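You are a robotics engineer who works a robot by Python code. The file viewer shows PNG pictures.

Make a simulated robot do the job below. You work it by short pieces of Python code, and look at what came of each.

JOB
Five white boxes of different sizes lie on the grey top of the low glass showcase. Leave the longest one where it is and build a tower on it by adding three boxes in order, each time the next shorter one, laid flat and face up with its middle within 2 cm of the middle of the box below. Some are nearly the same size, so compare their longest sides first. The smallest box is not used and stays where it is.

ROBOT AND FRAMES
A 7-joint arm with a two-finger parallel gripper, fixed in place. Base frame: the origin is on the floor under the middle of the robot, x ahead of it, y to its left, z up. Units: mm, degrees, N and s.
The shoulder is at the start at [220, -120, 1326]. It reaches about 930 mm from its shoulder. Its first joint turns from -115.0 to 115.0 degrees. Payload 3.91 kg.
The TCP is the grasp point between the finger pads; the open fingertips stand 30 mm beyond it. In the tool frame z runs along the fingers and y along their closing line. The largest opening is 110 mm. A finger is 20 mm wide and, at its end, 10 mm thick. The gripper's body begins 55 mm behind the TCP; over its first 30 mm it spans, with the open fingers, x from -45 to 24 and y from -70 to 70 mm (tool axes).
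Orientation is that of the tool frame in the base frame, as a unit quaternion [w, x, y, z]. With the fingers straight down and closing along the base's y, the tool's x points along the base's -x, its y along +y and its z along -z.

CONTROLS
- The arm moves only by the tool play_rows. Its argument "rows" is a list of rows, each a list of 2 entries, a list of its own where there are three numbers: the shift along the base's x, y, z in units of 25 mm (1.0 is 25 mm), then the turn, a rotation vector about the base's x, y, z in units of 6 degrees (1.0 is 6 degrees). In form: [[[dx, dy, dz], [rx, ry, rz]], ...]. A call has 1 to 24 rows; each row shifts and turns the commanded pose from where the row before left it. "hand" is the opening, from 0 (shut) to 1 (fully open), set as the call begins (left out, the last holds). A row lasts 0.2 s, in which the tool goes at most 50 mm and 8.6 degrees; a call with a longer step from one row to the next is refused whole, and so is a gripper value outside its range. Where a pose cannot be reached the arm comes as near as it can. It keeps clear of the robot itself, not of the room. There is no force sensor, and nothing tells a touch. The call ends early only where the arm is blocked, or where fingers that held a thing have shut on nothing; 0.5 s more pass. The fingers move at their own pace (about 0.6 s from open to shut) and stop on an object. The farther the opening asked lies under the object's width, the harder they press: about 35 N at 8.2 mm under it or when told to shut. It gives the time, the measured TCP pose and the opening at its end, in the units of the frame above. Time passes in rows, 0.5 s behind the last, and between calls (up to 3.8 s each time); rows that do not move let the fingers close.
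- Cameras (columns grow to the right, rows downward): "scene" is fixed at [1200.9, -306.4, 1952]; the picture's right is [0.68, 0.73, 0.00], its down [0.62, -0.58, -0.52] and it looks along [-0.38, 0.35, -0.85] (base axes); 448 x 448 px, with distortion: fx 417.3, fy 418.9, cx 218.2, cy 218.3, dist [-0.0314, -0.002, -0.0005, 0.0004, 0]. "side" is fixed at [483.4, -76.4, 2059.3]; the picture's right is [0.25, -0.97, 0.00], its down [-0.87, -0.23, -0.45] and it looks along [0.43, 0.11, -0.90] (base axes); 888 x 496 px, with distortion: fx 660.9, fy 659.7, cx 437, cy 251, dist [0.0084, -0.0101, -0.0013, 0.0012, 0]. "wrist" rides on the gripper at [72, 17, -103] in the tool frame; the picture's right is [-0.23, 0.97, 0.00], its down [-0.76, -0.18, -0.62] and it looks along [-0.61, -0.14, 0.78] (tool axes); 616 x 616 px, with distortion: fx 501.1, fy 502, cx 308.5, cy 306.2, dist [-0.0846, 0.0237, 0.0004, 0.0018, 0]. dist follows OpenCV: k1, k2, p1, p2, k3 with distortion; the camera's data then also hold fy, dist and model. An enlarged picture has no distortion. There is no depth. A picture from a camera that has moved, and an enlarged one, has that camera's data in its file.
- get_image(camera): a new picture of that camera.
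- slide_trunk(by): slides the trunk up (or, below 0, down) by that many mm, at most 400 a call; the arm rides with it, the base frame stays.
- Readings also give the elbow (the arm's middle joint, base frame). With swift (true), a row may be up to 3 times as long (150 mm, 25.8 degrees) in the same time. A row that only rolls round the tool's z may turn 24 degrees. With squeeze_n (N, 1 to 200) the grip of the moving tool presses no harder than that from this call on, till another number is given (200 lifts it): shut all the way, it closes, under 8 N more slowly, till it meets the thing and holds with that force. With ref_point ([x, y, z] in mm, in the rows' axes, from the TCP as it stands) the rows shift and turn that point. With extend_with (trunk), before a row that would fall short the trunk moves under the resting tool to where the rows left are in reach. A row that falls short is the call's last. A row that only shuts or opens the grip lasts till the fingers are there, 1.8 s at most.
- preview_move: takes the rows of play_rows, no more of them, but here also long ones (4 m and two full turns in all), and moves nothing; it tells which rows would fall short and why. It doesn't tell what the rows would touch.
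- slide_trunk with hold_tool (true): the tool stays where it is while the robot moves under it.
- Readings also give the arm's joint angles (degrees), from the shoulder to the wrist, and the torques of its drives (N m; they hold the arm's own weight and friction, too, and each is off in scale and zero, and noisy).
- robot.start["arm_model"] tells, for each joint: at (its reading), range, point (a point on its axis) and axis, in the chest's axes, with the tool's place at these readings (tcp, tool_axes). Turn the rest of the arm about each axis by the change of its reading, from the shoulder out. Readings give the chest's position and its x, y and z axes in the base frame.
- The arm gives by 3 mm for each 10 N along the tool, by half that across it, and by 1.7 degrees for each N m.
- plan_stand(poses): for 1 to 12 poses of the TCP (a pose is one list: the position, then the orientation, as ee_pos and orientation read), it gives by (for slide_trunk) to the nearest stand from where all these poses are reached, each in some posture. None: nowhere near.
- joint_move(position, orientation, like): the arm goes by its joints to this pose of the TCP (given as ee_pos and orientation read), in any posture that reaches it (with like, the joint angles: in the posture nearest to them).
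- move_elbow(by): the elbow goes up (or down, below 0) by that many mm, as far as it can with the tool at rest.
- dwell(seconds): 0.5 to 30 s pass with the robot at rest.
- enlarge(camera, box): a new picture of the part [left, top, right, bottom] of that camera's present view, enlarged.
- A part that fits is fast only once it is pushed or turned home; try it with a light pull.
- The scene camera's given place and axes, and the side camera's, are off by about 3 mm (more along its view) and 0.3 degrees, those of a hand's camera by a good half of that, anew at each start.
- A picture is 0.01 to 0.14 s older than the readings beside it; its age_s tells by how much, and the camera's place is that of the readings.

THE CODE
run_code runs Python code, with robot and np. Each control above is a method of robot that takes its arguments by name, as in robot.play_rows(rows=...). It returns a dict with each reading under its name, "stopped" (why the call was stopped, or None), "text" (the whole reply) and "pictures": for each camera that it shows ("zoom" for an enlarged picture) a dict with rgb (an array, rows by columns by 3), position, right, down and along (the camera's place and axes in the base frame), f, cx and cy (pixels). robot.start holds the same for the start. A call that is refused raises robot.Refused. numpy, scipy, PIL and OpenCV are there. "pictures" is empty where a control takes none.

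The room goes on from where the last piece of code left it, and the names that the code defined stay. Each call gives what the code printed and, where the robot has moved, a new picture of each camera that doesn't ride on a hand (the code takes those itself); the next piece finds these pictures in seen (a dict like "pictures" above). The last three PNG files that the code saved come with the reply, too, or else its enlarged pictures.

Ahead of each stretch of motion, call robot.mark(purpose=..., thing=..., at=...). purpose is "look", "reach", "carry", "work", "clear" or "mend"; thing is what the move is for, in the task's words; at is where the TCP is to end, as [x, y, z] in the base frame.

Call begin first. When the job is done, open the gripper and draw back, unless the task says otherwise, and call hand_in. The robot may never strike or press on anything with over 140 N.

Request:
begin()

```text
The code runs in /workdir/runs/start0.
time_s: 0.0
ee_pos: [420.3, 235.4, 1264.0]
orientation: [0.0, 0.0, 1.0, 0.0]
grip_width: 109.9
joint angles: [-54.7, 16.1, 6.9, 119.1, -2.7, 44.9, 63.2]
joint torques: [-0.93, -14.06, 0.67, -5.1, -0.06, 0.07, -0.04]
elbow: [296.8, 0.8, 1680.9]
trunk travel left (down, up): [-901.0, 89.0]
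chest position: [221.6, 0.7, 1326.4]
chest axes: [[1.0, -0.0002, -0.0007], [0.0002, 1.0, 0.0001], [0.0007, -0.0001, 1.0]]
at 0 s; pictures: scene, side
```

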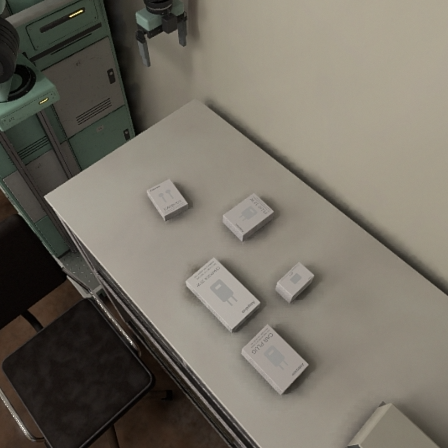

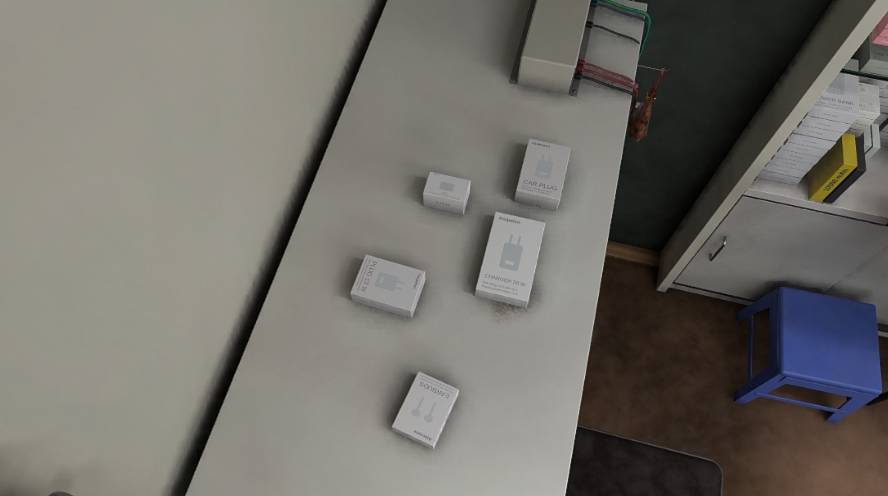

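```python
print(robot.start.keys())
for k,v in robot.start.items():
    if k not in('pictures',): print(k, v)
for c,p in robot.start['pictures'].items():
    print(c,{k:v for k,v in p.items() if k!='rgb'})
r=robot.enlarge(camera='side',box=[330,120,660,460])
print(r['text']); print({k:(v if k!='rgb' else v.shape) for k,v in r['pictures']['zoom'].items()})
r2=robot.enlarge(camera='scene',box=[120,160,360,400])
print({k:(v if k!='rgb' else v.shape) for k,v in r2['pictures']['zoom'].items()})
```

```text
dict_keys(['stopped', 'text', 'time_s', 'ee_pos', 'orientation', 'grip_width', 'joint angles', 'joint torques', 'elbow', 'trunk travel left (down, up)', 'chest position', 'chest axes', 'pictures', 'arm_model'])
stopped None
text time_s: 0.0
ee_pos: [420.3, 235.4, 1264.0]
orientation: [0.0, 0.0, 1.0, 0.0]
grip_width: 109.9
joint angles: [-54.7, 16.1, 6.9, 119.1, -2.7, 44.9, 63.2]
joint torques: [-0.93, -14.06, 0.67, -5.1, -0.06, 0.07, -0.04]
elbow: [296.8, 0.8, 1680.9]
trunk travel left (down, up): [-901.0, 89.0]
chest position: [221.6, 0.7, 1326.4]
chest axes: [[1.0, -0.0002, -0.0007], [0.0002, 1.0, 0.0001], [0.0007, -0.0001, 1.0]]
time_s 0.0
ee_pos [420.3, 235.4, 1264.0]
orientation [0.0, 0.0, 1.0, 0.0]
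grip_width 109.9
joint angles [-54.7, 16.1, 6.9, 119.1, -2.7, 44.9, 63.2]
joint torques [-0.93, -14.06, 0.67, -5.1, -0.06, 0.07, -0.04]
elbow [296.8, 0.8, 1680.9]
trunk travel left (down, up) [-901.0, 89.0]
chest position [221.6, 0.7, 1326.4]
chest axes [[1.0, -0.0002, -0.0007], [0.0002, 1.0, 0.0001], [0.0007, -0.0001, 1.0]]
arm_model {'at': [-54.68, 16.12, 6.9, 119.12, -2.71, 44.91, 63.24], 'range': [[-112.0, 112.0], [-18.0, 155.0], [-147.0, 147.0], [2.0, 147.0], [-164.0, 164.0], [-115.0, 115.0], [-172.0, 172.0]], 'point': [[-0.8, -119.9, -99.6], [-0.9, -119.9, 0.4], [17.4, -94.0, 110.4], [77.4, -1.3, 356.5], [125.6, 90.2, 306.7], [198.9, 235.2, 143.7], [198.9, 235.2, 73.7]], 'axis': [[0.0007, -0.0001, -1.0], [-0.8159, 0.5782, -0.0006], [0.1599, 0.2265, 0.9608], [-0.8767, 0.4799, 0.0327], [0.3185, 0.6302, -0.7081], [-0.8928, 0.4505, -0.0006], [0.0007, 0.0, -1.0]], 'slides': [False, False, False, False, False, False, False], 'tcp': [199.0, 235.2, -61.3], 'tool_axes': [[-1.0, 0.0002, -0.0007], [0.0002, 1.0, 0.0], [0.0007, 0.0, -1.0]]}
scene {'position': array([1200.9, -306.4, 1952. ]), 'right': array([0.683 , 0.7305, 0.    ]), 'down': array([ 0.6243, -0.5838, -0.5191]), 'along': array([-0.3792,  0.3545, -0.8547]), 'f': 417.3, 'cx': 218.2, 'cy': 218.3, 'fy': 418.9, 'dist': array([-0.0314, -0.002 , -0.0005,  0.0004,  0.    ]), 'model': 'radial', 'age_s': 0.025}
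wrist {'position': array([ 348.8,  251.1, 1367.1]), 'right': array([2.273e-01, 9.738e-01, 5.000e-04]), 'down': array([ 0.7615, -0.1782,  0.6232]), 'along': array([ 0.6069, -0.1412, -0.7821]), 'f': 501.1, 'cx': 308.5, 'cy': 306.2, 'fy': 502.0, 'dist': array([-0.0846,  0.0237,  0.0004,  0.0018,  0.    ]), 'model': 'radial', 'age_s': 0.026}
side {'position': array([ 483.4,  -76.4, 2059.3]), 'right': array([ 0.2518, -0.9678,  0.    ]), 'down': array([-0.8666, -0.2255, -0.4452]), 'along': array([ 0.4308,  0.1121, -0.8955]), 'f': 660.9, 'cx': 437.0, 'cy': 251.0, 'fy': 659.7, 'dist': array([ 0.0084, -0.0101, -0.0013,  0.0012,  0.    ]), 'model': 'radial', 'age_s': 0.041}
1.46 times; it has an f, cx and cy of its own
{'position': array([ 483.4,  -76.4, 2059.3]), 'right': array([ 0.2518, -0.9678,  0.    ]), 'down': array([-0.8666, -0.2255, -0.4452]), 'along': array([ 0.4308,  0.1121, -0.8955]), 'f': 966.7, 'cx': 359.5, 'cy': 191.7, 'age_s': 0.041, 'rgb': (498, 888, 3)}
{'position': array([1200.9, -306.4, 1952. ]), 'right': array([0.683 , 0.7305, 0.    ]), 'down': array([ 0.6243, -0.5838, -0.5191]), 'along': array([-0.3792,  0.3545, -0.8547]), 'f': 771.4, 'cx': 183.1, 'cy': 108.7, 'age_s': 0.025, 'rgb': (448, 448, 3)}
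at 0 s; pictures: 002_zoom.png, 003_zoom.png
```

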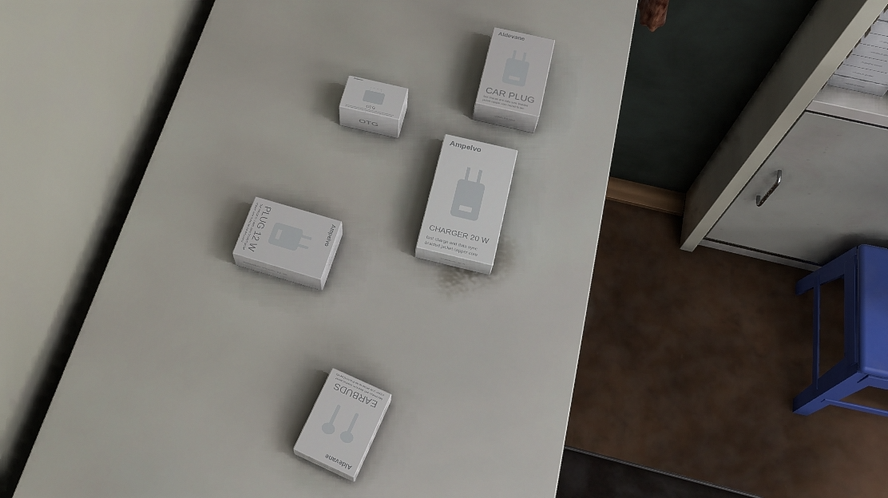

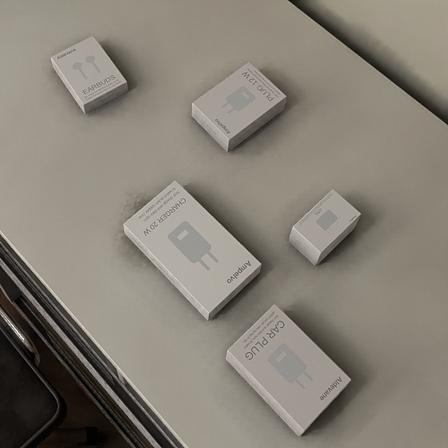

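```python
from PIL import Image
import cv2
cen={'side':{'charger':(511,260),'car':(543,174),'plug':(388,286),'ear':(426,410),'otg':(446,192)},
     'scene':{'charger':(223,295),'car':(275,359),'plug':(248,217),'ear':(167,200),'otg':(294,282)}}
Z={}
for cam in cen:
    for n,(u,v) in cen[cam].items():
        h=55 if cam=='side' else 45
        r=robot.enlarge(camera=cam,box=[u-h,v-h,u+h,v+h])
        Z[cam,n]=r['pictures']['zoom']
        p=Z[cam,n]; print(cam,n,p['f'],p['cx'],p['cy'],p['rgb'].shape)
def pair(n):
    a=Z['side',n]['rgb'][:,196:196+496]; b=Z['scene',n]['rgb']
    a=cv2.resize(a,None,fx=2,fy=2,interpolation=cv2.INTER_CUBIC); b=cv2.resize(b,None,fx=2,fy=2,interpolation=cv2.INTER_CUBIC)
    im=np.zeros((1000,1900,3),np.uint8); im[:a.shape[0],:a.shape[1]]=a; im[:b.shape[0],1000:1000+b.shape[1]]=b
    return im
for n in ['charger','car','plug']:
    Image.fromarray(pair(n)).save(f'pair_{n}.png')
```

```text
side charger 2987.7 109.5 208.3 (498, 888, 3)
side car 2989.8 -34.8 597.5 (498, 888, 3)
side plug 2985.4 665.4 90.5 (498, 888, 3)
side ear 2985.4 493.8 -470.8 (498, 888, 3)
side otg 2989.8 403.3 516.2 (498, 888, 3)
scene charger 2071.1 200.1 -156.4 (448, 448, 3)
scene car 2050.1 -57.2 -469.2 (448, 448, 3)
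scene plug 2075.0 75.7 230.2 (448, 448, 3)
scene ear 2073.0 478.9 314.7 (448, 448, 3)
scene otg 2065.4 -152.7 -91.5 (448, 448, 3)
at 0 s; pictures: pair_charger.png, pair_car.png, pair_plug.png
```

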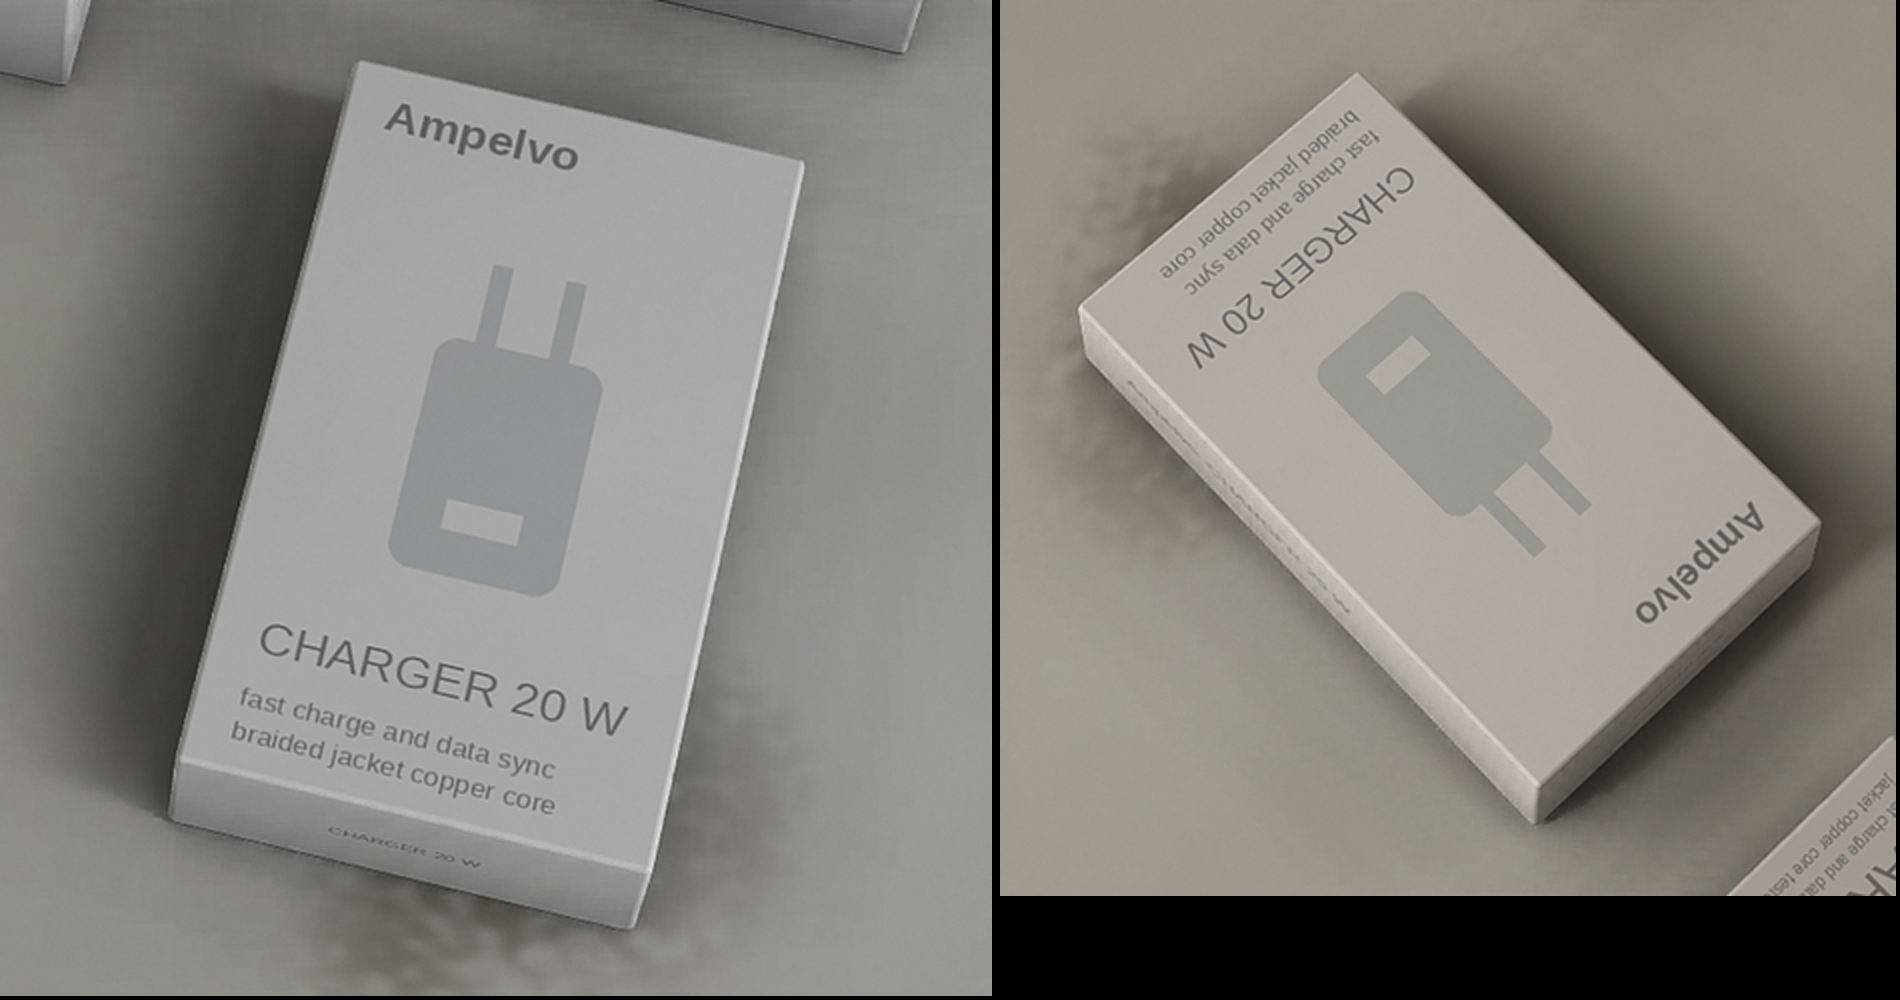

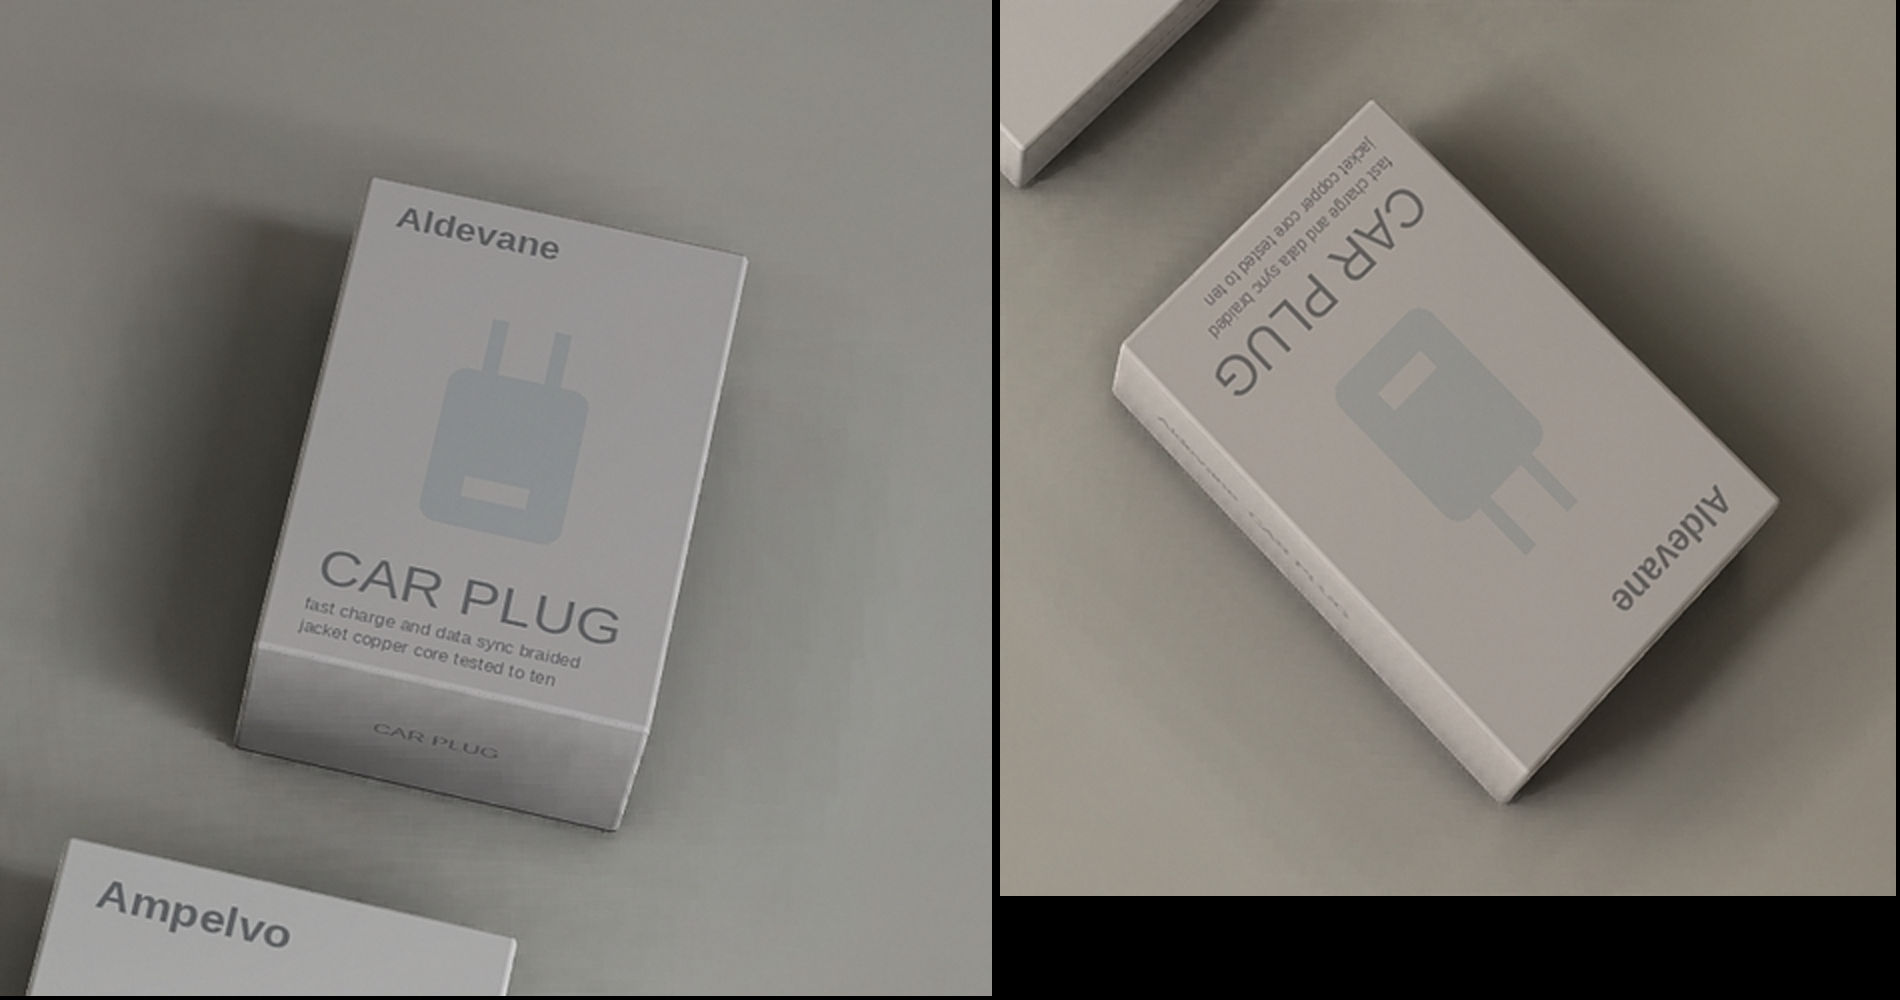

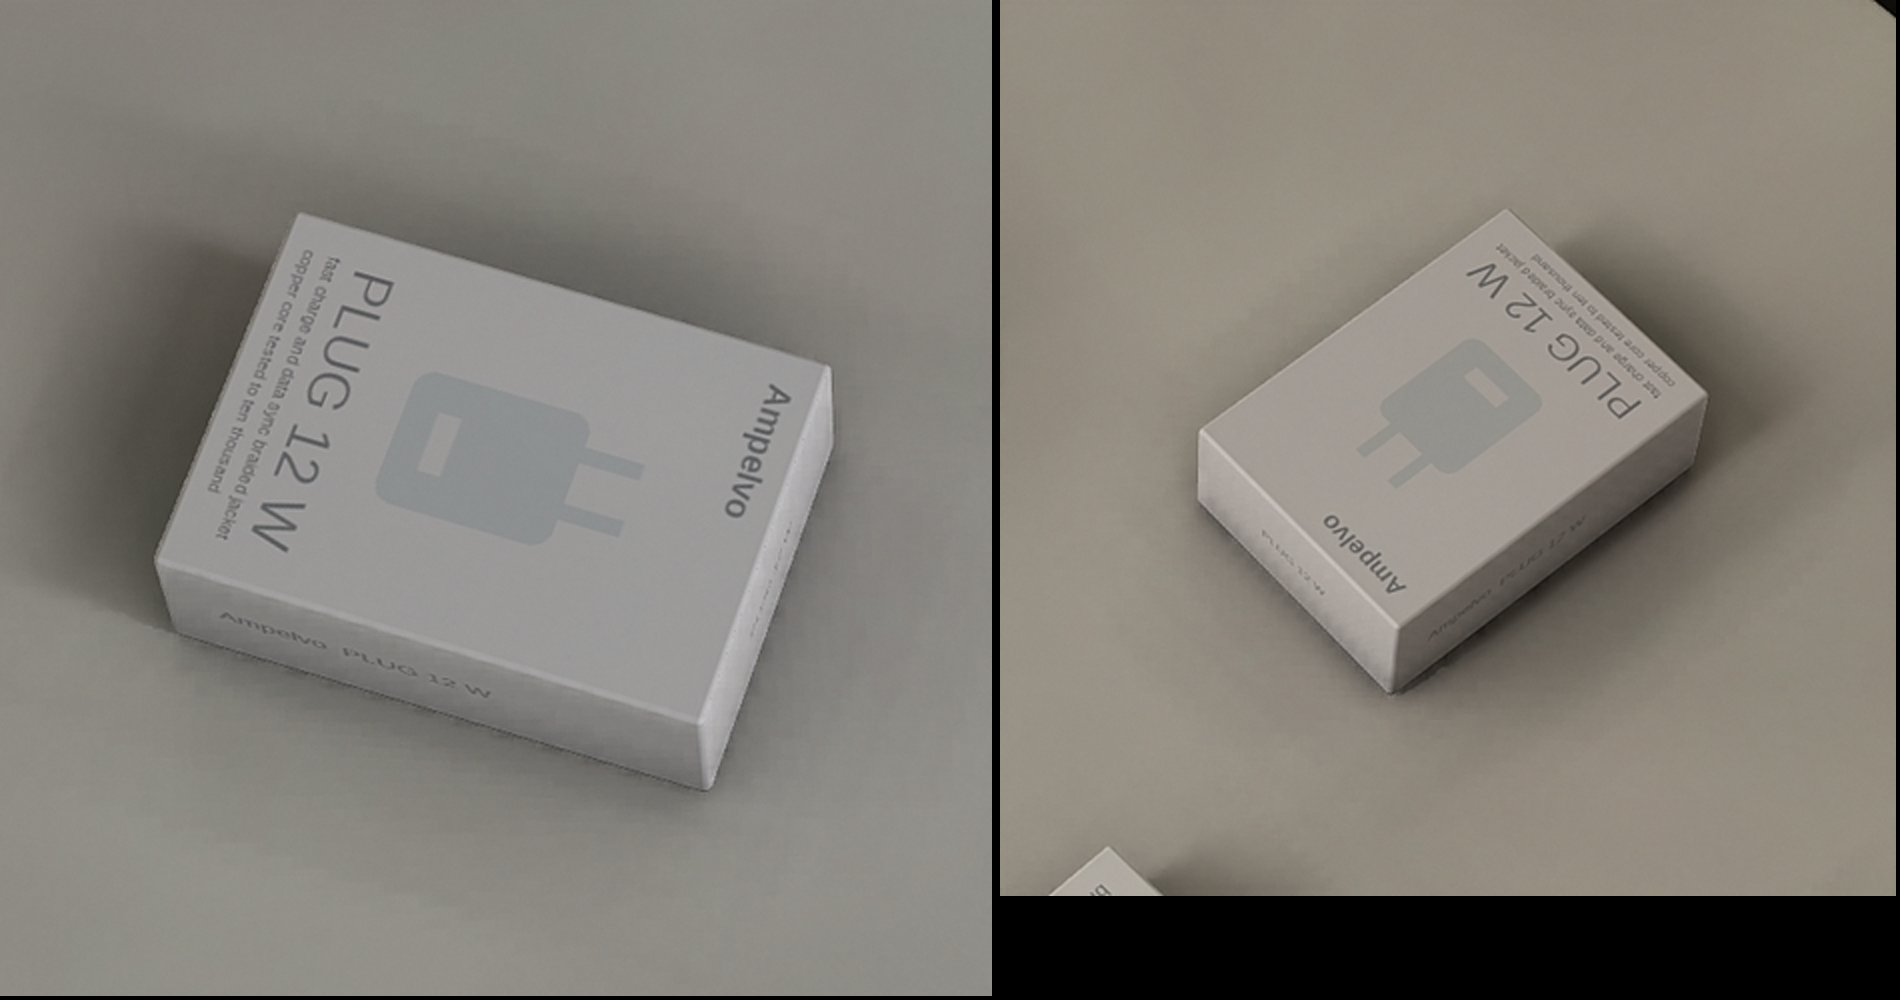

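```python
for n in ['ear','otg']:
    Image.fromarray(pair(n)).save(f'pair_{n}.png')
Image.fromarray(robot.start['pictures']['wrist']['rgb']).save('w0.png')
```

```text
at 0 s; pictures: pair_ear.png, pair_otg.png, w0.png
```

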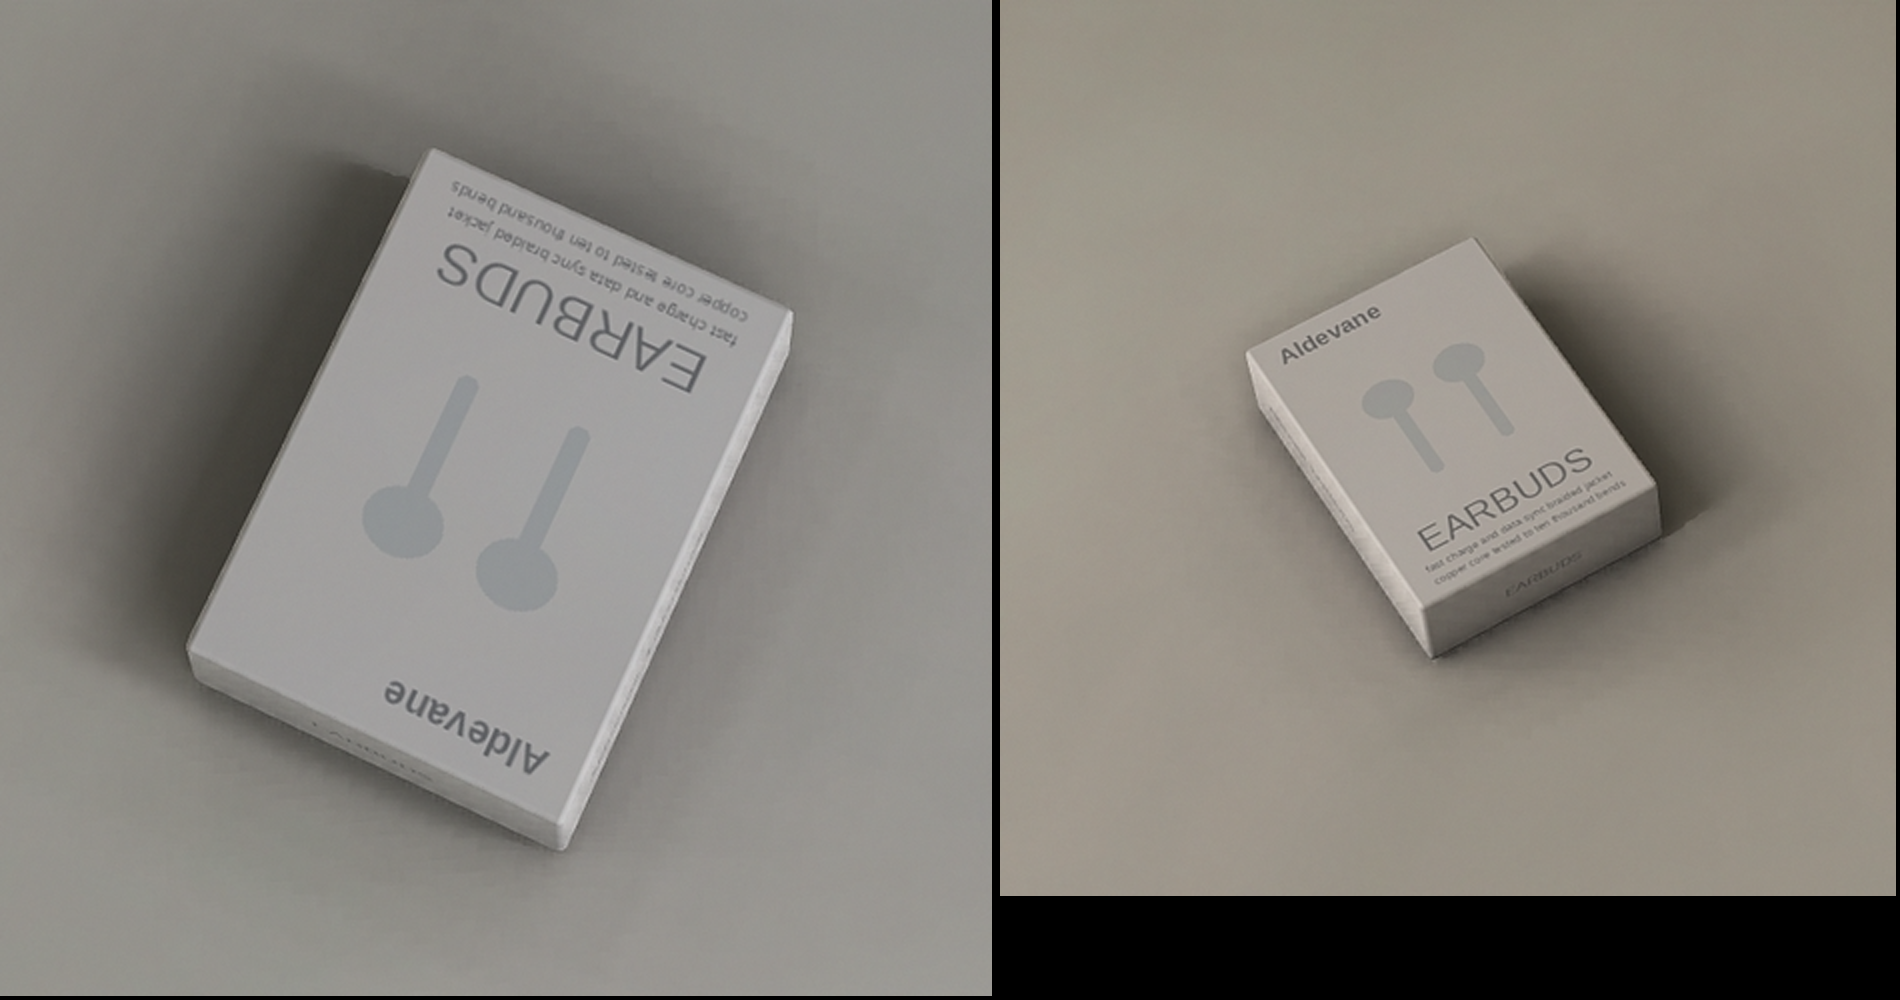

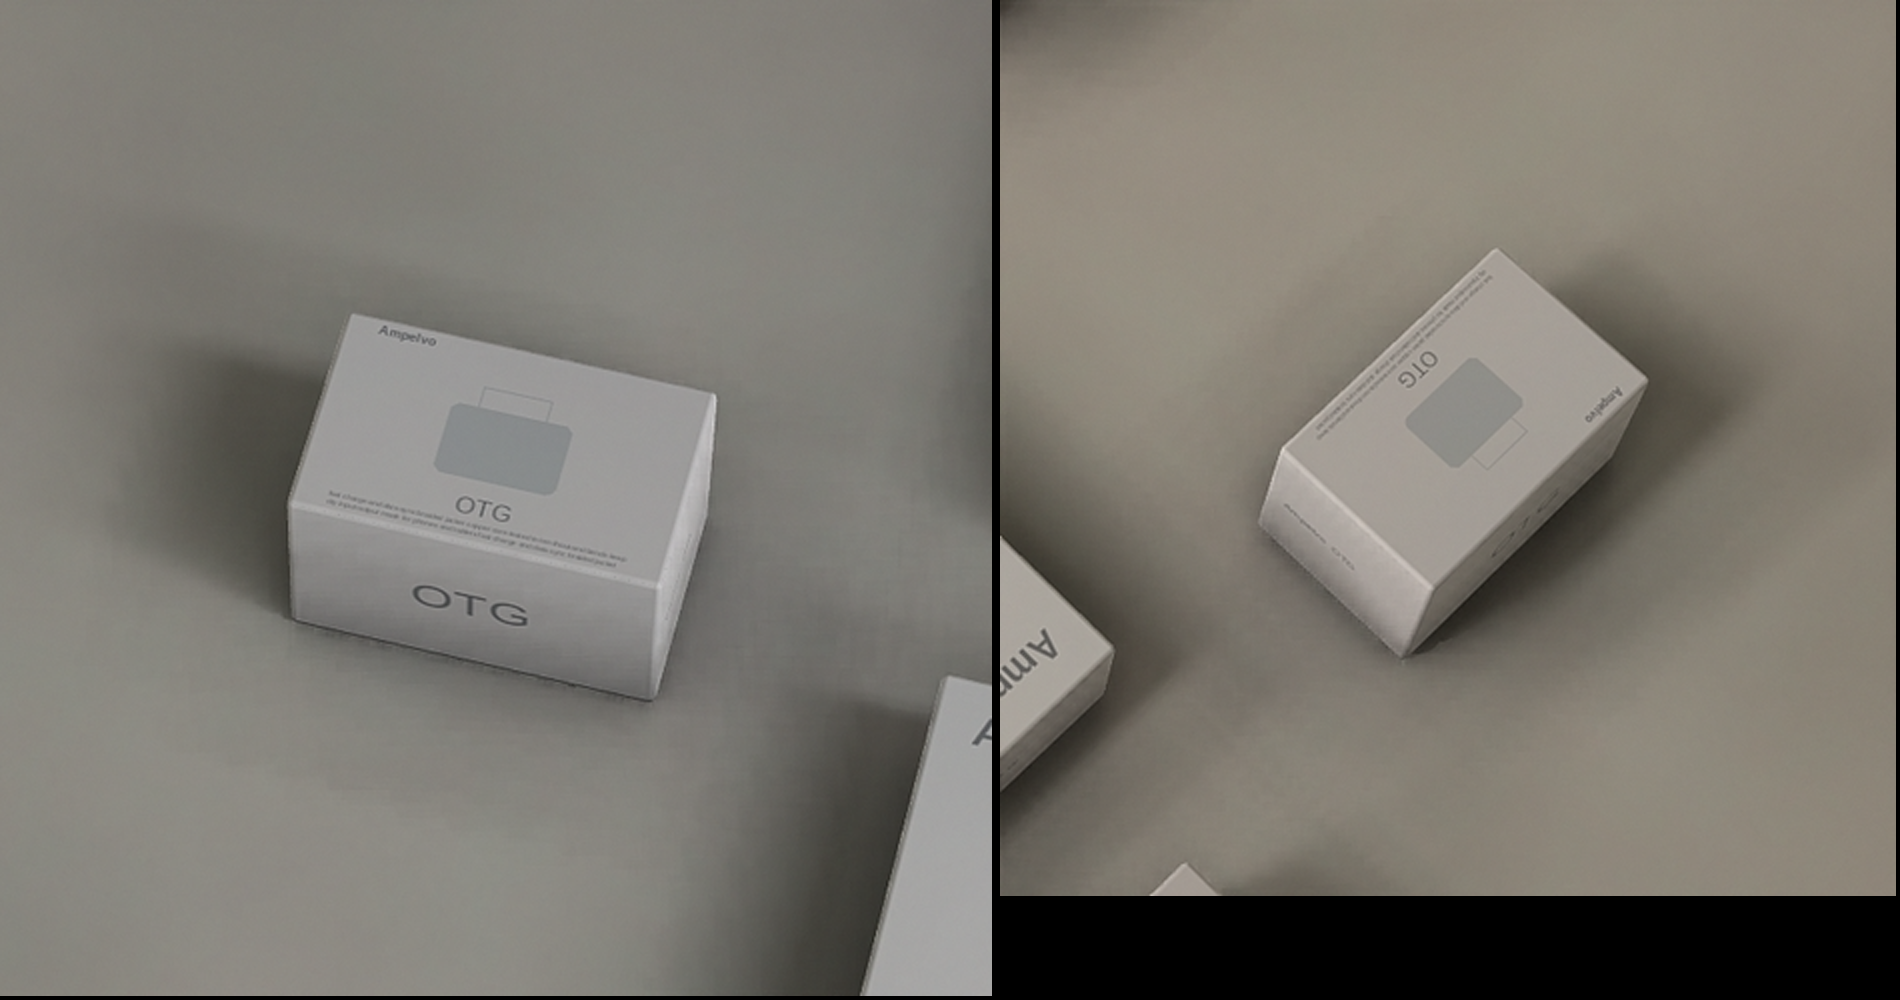

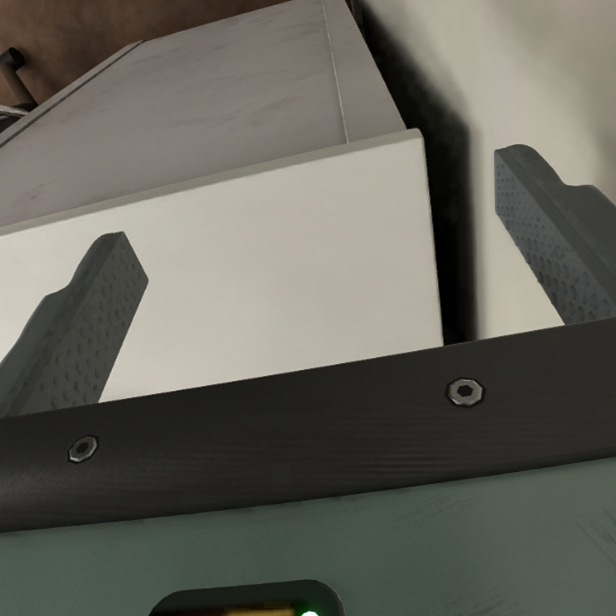

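```python
from scipy.optimize import least_squares
from scipy.spatial.transform import Rotation as Rot
obs={
'charger':{'side':dict(TL=(357,60),TR=(805,160),BR=(650,872),BL=(177,757),bBL=(169,820),bBR=(632,932)),
 'scene':dict(TL=(1821,521),TR=(1538,786),BR=(1079,309),BL=(1357,71),bTL=(1812,568),bTR=(1536,826),bBR=(1085,357))},
'car':{'side':dict(TL=(372,177),TR=(748,257),BR=(648,729),BL=(257,644),bBL=(235,747),bBR=(618,832)),
 'scene':dict(TL=(1779,500),TR=(1527,772),BR=(1122,345),BL=(1372,99),bTR=(1506,805),bBR=(1112,390))},
'plug':{'side':dict(TL=(830,366),TR=(704,724),BR=(155,559),BL=(300,211),bTL=(834,446),bTR=(711,793),bBR=(175,632)),
 'scene':dict(TL=(1396,625),TR=(1199,432),BR=(1507,208),BL=(1708,394),bTL=(1393,695),bTR=(1198,499),bBL=(1694,465))},
'ear':{'side':dict(TL=(564,824),TR=(187,648),BR=(431,148),BL=(793,311),bTL=(565,853),bTR=(195,682),bBL=(792,350)),
 'scene':dict(TL=(1245,353),TR=(1474,237),BR=(1657,484),BL=(1425,607),bTL=(1259,408),bBL=(1433,659),bBR=(1662,535))},
'otg':{'side':dict(TL=(351,313),TR=(716,394),BR=(660,587),BL=(289,501),bBL=(293,619),bBR=(654,701)),
 'scene':dict(TL=(1648,379),TR=(1433,589),BR=(1282,449),BL=(1496,248),bTR=(1405,659),bBR=(1259,523),bTL=(1613,457))}}
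def topix(cam,uv):
    u,v=uv
    if cam=='side': return np.array([(u+.5)/2-.5+196,(v+.5)/2-.5])
    return np.array([(u-1000+.5)/2-.5,(v+.5)/2-.5])
def proj(p,X,adj=None):
    Rm=np.array([p['right'],p['down'],p['along']]); pos=np.array(p['position'],float)
    if adj is not None:
        pos=pos+adj[:3]; Rm=Rm@Rot.from_rotvec(np.radians(adj[3:])).as_matrix().T
    c=(np.asarray(X)-pos)@Rm.T
    return np.stack([p['f']*c[...,0]/c[...,2]+p['cx'],p['f']*c[...,1]/c[...,2]+p['cy']],-1)
def corner(b,zt,k):
    x,y,a,L,W,H=b
    z=zt if k[0]=='b' else zt+H
    k=k[-2:]
    up=np.array([np.cos(np.radians(a)),np.sin(np.radians(a))]); left=np.array([-up[1],up[0]])
    q=np.array([x,y])+up*L/2*(1 if k[0]=='T' else -1)+left*W/2*(1 if k[1]=='L' else -1)
    return np.array([*q,z])
names=list(obs)
def res(x):
    out=[]; zt=x[0]; adj={'side':x[1:7],'scene':x[7:13]}
    for i,n in enumerate(names):
        b=x[13+6*i:19+6*i]
        for cam in obs[n]:
            for k,uv in obs[n][cam].items():
                out+=list((proj(Z[cam,n],corner(b,zt,k),adj[cam])-topix(cam,uv))/1.0)
    for a in adj.values(): out+=list(a[:3]/3)+list(a[3:]/0.3)
    return np.array(out)
x0=[950]+[0]*12+[1000,-80,0,150,80,30]+[1150,-80,0,130,80,30]+[900,100,-90,120,80,30]+[700,0,180,100,80,30]+[1100,80,0,50,80,30]
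s=least_squares(res,x0); x=s.x
np.set_printoptions(precision=2,suppress=True,linewidth=150)
sd=np.sqrt(np.diag(np.linalg.inv(s.jac.T@s.jac)))
print('zt',x[0],sd[0],'adj',x[1:13],'rms',np.sqrt(np.mean(s.fun**2)))
B={}
for i,n in enumerate(names): B[n]=x[13+6*i:19+6*i].copy(); print(n,B[n],sd[13+6*i:19+6*i])
ZT=x[0]; ADJ={'side':x[1:7].copy(),'scene':x[7:13].copy()}
```

```text
zt 1085.9194896130593 7.365957515369939 adj [-0.07 -0.7   0.97 -0.01 -0.23 -0.03  0.07  0.7  -0.97 -0.04  0.1  -0.06] rms 0.5907212619865755
charger [966.98 -75.39  -0.14 143.83  83.02  27.2 ] [2.64 2.8  0.21 0.99 0.63 0.54]
car [1136.39  -95.74   -0.06  108.68   72.75   36.97] [3.24 2.89 0.22 0.81 0.58 0.54]
plug [869.39 101.04 -93.13  98.82  69.76  32.7 ] [2.69 3.42 0.23 0.75 0.53 0.5 ]
ear [696.66  -6.12 170.04  88.78  65.04  24.13] [2.73 3.01 0.22 0.66 0.52 0.54]
otg [1057.01   53.93   -0.2    42.9    69.65   41.77] [3.03 3.28 0.26 0.39 0.55 0.53]
at 0 s; pictures: none, as the robot has not moved
```

```python
R0=Rot.from_quat([0,1,0,0])
def ori(tilt,yaw=0,flip=False):
    r=Rot.from_euler('z',yaw,degrees=True)*Rot.from_euler('y',-tilt,degrees=True)*R0
    if flip: r=r*Rot.from_euler('z',180,degrees=True)
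    return r
def q(r):
    x,y,z,w=r.as_quat(); return [float(w),float(x),float(y),float(z)]
def fromq(o): return Rot.from_quat([o[1],o[2],o[3],o[0]])
print(ori(45).as_matrix())
for flip in (False,True):
  for t in (35,40,45,50,55,60):
    out=[]
    for xx in range(1050,1130,10):
        r=robot.plan_stand(poses=[[xx,-96,1122]+q(ori(t,0,flip))])
        out.append((xx,r.get('by')))
    print(flip,t,out)
print(r)
g=robot.enlarge(camera='scene',box=[115,0,205,90])['pictures']['zoom']
Image.fromarray(cv2.resize(g['rgb'],None,fx=2,fy=2,interpolation=cv2.INTER_CUBIC)).save('g.png')
print(proj(g,[420.3,235.4,1264])*2)
g2=robot.enlarge(camera='scene',box=[0,0,240,240])['pictures']['zoom']
Image.fromarray(cv2.resize(g2['rgb'],None,fx=2,fy=2,interpolation=cv2.INTER_CUBIC)).save('g2.png')
```

```text
[[-0.71  0.    0.71]
 [ 0.    1.    0.  ]
 [-0.71  0.   -0.71]]
False 35 [(1050, None), (1060, None), (1070, None), (1080, None), (1090, None), (1100, None), (1110, None), (1120, None)]
False 40 [(1050, None), (1060, None), (1070, None), (1080, None), (1090, None), (1100, None), (1110, None), (1120, None)]
False 45 [(1050, -100.0), (1060, None), (1070, None), (1080, None), (1090, None), (1100, None), (1110, None), (1120, None)]
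False 50 [(1050, 0.0), (1060, 0.0), (1070, None), (1080, None), (1090, None), (1100, None), (1110, None), (1120, None)]
False 55 [(1050, 0.0), (1060, 0.0), (1070, -100.0), (1080, None), (1090, None), (1100, None), (1110, None), (1120, None)]
False 60 [(1050, -100.0), (1060, -100.0), (1070, -100.0), (1080, -100.0), (1090, None), (1100, None), (1110, None), (1120, None)]
True 35 [(1050, None), (1060, None), (1070, None), (1080, None), (1090, None), (1100, None), (1110, None), (1120, None)]
True 40 [(1050, None), (1060, None), (1070, None), (1080, None), (1090, None), (1100, None), (1110, None), (1120, None)]
True 45 [(1050, -100.0), (1060, None), (1070, None), (1080, None), (1090, None), (1100, None), (1110, None), (1120, None)]
True 50 [(1050, 0.0), (1060, 0.0), (1070, None), (1080, None), (1090, None), (1100, None), (1110, None), (1120, None)]
True 55 [(1050, 0.0), (1060, 0.0), (1070, -100.0), (1080, None), (1090, None), (1100, None), (1110, None), (1120, None)]
True 60 [(1050, -100.0), (1060, -100.0), (1070, -100.0), (1080, -100.0), (1090, None), (1100, None), (1110, None), (1120, None)]
{'stopped': None, 'text': 'by: None', 'by': None, 'pictures': {}}
[501.72 455.4 ]
at 0 s; pictures: scene, side, g.png, g2.png
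```

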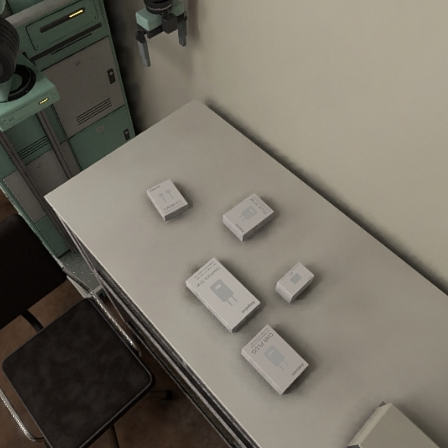

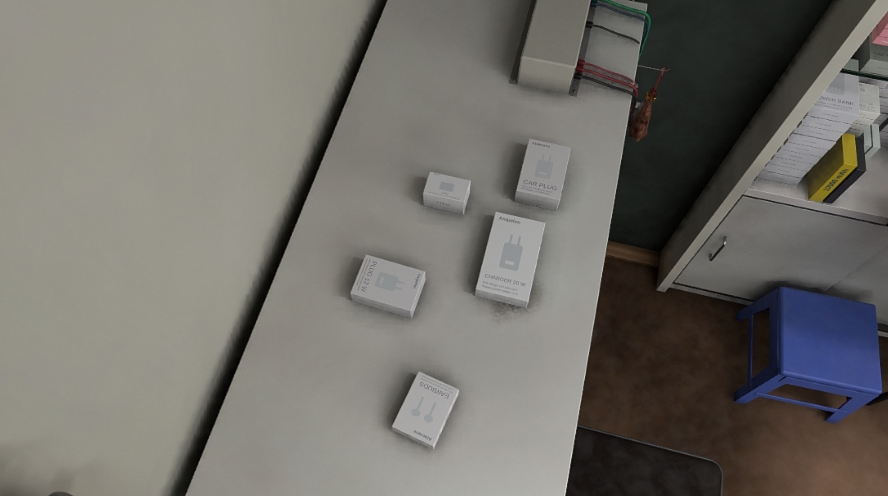

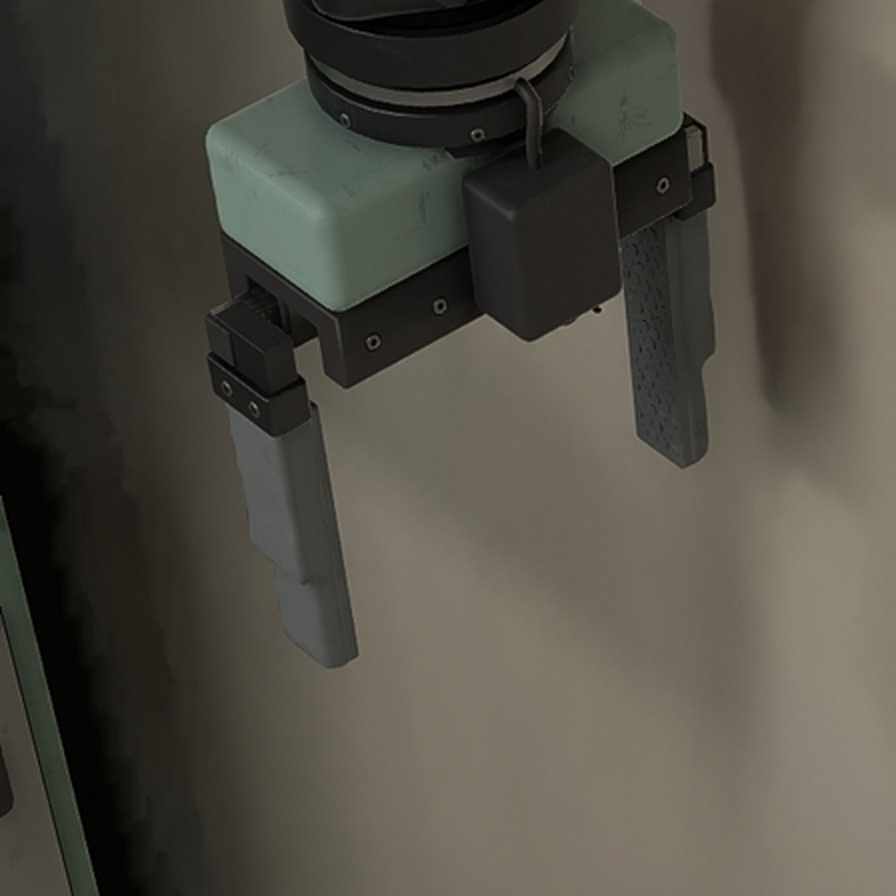

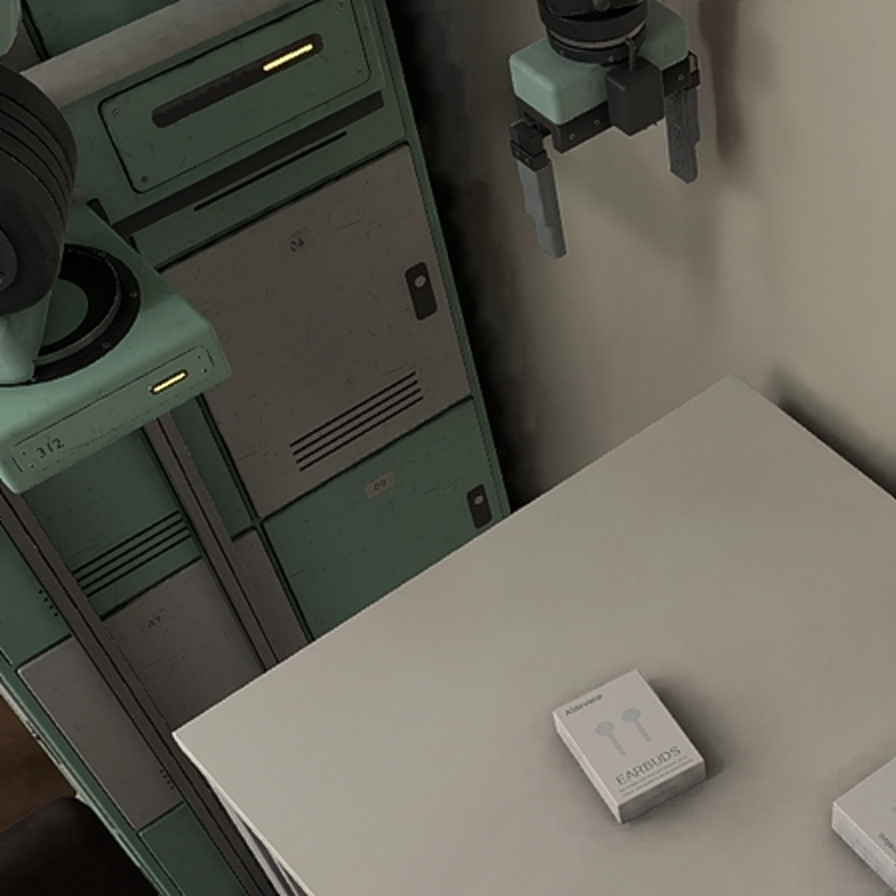

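```python
AM=robot.start['arm_model']
def fk(qs,chest=np.array([221.6,0.7,1326.4])):
    T=np.eye(4); pts=[]
    for i in range(7):
        a=np.array(AM['axis'][i]); a/=np.linalg.norm(a); p=np.array(AM['point'][i])
        pts.append(T[:3,:3]@p+T[:3,3]+chest)
        Rm=Rot.from_rotvec(a*np.radians(qs[i]-AM['at'][i])).as_matrix()
        M=np.eye(4); M[:3,:3]=Rm; M[:3,3]=p-Rm@p
        T=T@M
    return T[:3,:3]@np.array(AM['tcp'])+T[:3,3]+chest, T[:3,:3]@np.array(AM['tool_axes']).T, np.array(pts)
for j4 in (2,8,12,16,20,25,30,35,40,45,50):
    p,Rm,pts=fk([0,80,0,j4,0,40,0]); print(j4,np.linalg.norm(pts[5]-pts[1]),p)
P0=np.array(robot.start['ee_pos'])
def prow(p0,r0,p1,r1): return [list(map(float,(np.array(p1)-p0)/25)),list(map(float,np.degrees((r1*r0.inv()).as_rotvec())/6))]
for t in (45,55,65):
    rows=[prow(P0,R0,[950,-96,1180],ori(t)),prow(np.array([950,-96,1180]),ori(t),[1040,-96,1122],ori(t))]+[[[0.2,0,0],[0,0,0]]]*20
    r=robot.preview_move(rows=rows); print(t,r['text'])
def ray(p,uv,adj=None):
    Rm=np.array([p['right'],p['down'],p['along']]); pos=np.array(p['position'],float)
    if adj is not None:
        pos=pos+adj[:3]; Rm=Rm@Rot.from_rotvec(np.radians(adj[3:])).as_matrix().T
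    if 'dist' in p:
        K=np.array([[p['f'],0,p['cx']],[0,p['fy'],p['cy']],[0,0,1]])
        n=cv2.undistortPoints(np.array([[uv]],float),K,np.array(p['dist']))[0,0]
    else: n=np.array([(uv[0]-p['cx'])/p['f'],(uv[1]-p['cy'])/p['f']])
    d=np.array([*n,1])@Rm
    return pos,d/np.linalg.norm(d)
def onz(p,uv,z,adj=None):
    o,d=ray(p,uv,adj); return o+d*(z-o[2])/d[2]
def tri(rs):
    A=sum(np.eye(3)-np.outer(d,d) for o,d in rs); b=sum((np.eye(3)-np.outer(d,d))@o for o,d in rs)
    X=np.linalg.solve(A,b); return X,[np.linalg.norm(np.cross(X-o,d)) for o,d in rs]
print(onz(g2,(732/2,374/2),ZT,ADJ['scene']),onz(g2,(172/2,734/2),ZT,ADJ['scene']))
print(tri([ray(g2,(732/2,374/2),ADJ['scene']),ray(robot.start['pictures']['wrist'],(423,137))]))
print(proj(g,[348.8,251.1,1367.1])*2)
```

```text
2 721.1656916419661 [1106.72 -119.26 1332.46]
8 723.5049320797183 [1101.51 -119.27 1279.93]
12 723.9667642274206 [1094.99 -119.27 1245.34]
16 723.5496460803291 [1086.08 -119.27 1211.3 ]
20 722.2540911870404 [1074.81 -119.28 1177.95]
25 719.4018788543312 [1057.51 -119.28 1137.51]
30 715.1851681440645 [1036.74 -119.29 1098.73]
35 709.6120735281148 [1012.68 -119.29 1061.9 ]
40 702.6933228775335 [ 985.49 -119.29 1027.32]
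45 694.4422396874745 [ 955.4  -119.29  995.23]
50 684.8747212258644 [ 922.62 -119.29  965.89]
45 would fall short: row 12, 13, 14, 15, 16, 17, 18, 19, 20, 21, 22 (row 12: the arm is stretched; short by 3.0 mm and 0.0 degrees; no clear posture reaches the last pose from here; with extend_with the robot looks for a place from which the rows are in reach)
55 would fall short: row 16, 17, 18, 19, 20, 21, 22 (row 16: the arm is stretched; short by 3.0 mm and 0.0 degrees; no clear posture reaches the last pose from here; with extend_with the robot looks for a place from which the rows are in reach)
65 would fall short: row 19, 20, 21, 22 (row 19: the arm is stretched; short by 5.0 mm and 0.0 degrees; no clear posture reaches the last pose from here; with extend_with the robot looks for a place from which the rows are in reach)
[ 468.97  286.79 1085.92] [ 468.18 -224.04 1085.92]
(array([ 463.75,  292.11, 1079.59]), [np.float64(0.9186180614728977), np.float64(0.9186180614729712)])
[323.84 -66.23]
at 0 s; pictures: scene, side
```

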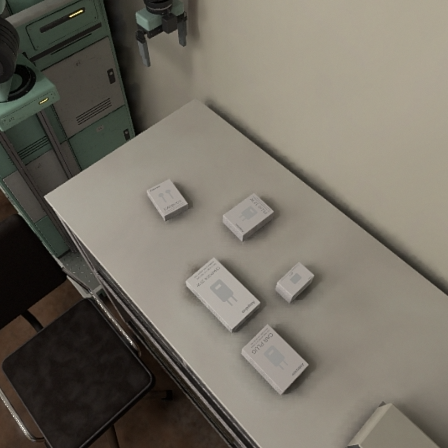

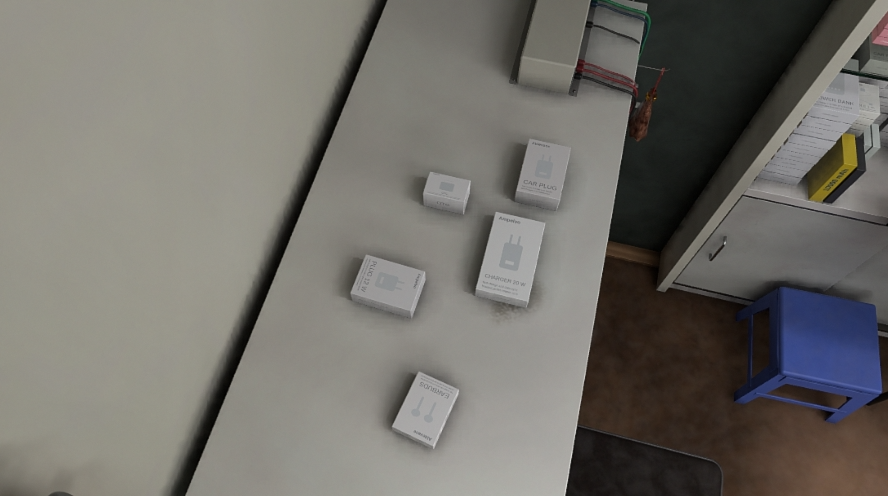

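```python
def ori2(tilt,yaw,roll):
    return ori(tilt,yaw)*Rot.from_euler('z',roll,degrees=True)
def prev(wps,p0=None,r0=None):
    p=np.array(P0 if p0 is None else p0,float); r=R0 if r0 is None else r0; rows=[]
    for p1,r1 in wps:
        rows.append(prow(p,r,p1,r1)); p=np.array(p1,float); r=r1
    return robot.preview_move(rows=rows)
for sgn in (1,-1):
  for t,gx in ((50,1093),(55,1102)):
    wps=[([620,120,1255],ori2(t/3,0,sgn*60)),([830,0,1240],ori2(2*t/3,0,sgn*120)),([1040,-96,1200],ori2(t,0,sgn*180))]
    o=ori2(t,0,sgn*180)
    wps+=[([gx-15,-96,1150],o),([gx,-96,1120],o),([gx-3,-96,1175],o),([1020,-85,1185],o),([935,-75,1175],o),([935,-75,1147],o),([900,-75,1220],o)]
    r=prev(wps); print(sgn,t,r['text'])
print(r)
t=46;gx=1084;o=ori(t)
print(prev([([620,120,1255],ori(t/3)),([830,0,1240],ori(2*t/3)),([1020,-96,1200],o),([gx-15,-96,1150],o),([gx,-96,1120],o),([gx-3,-96,1175],o),([1020,-85,1185],o),([915,-75,1175],o),([915,-75,1147],o),([880,-75,1220],o)])['text'])
```

```text
1 50 every row is in reach
1 55 every row is in reach
-1 50 every row is in reach
-1 55 every row is in reach
{'stopped': None, 'text': 'every row is in reach', 'every row is in reach': '', 'pictures': {}}
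every row is in reach
at 0 s; pictures: scene, side
```

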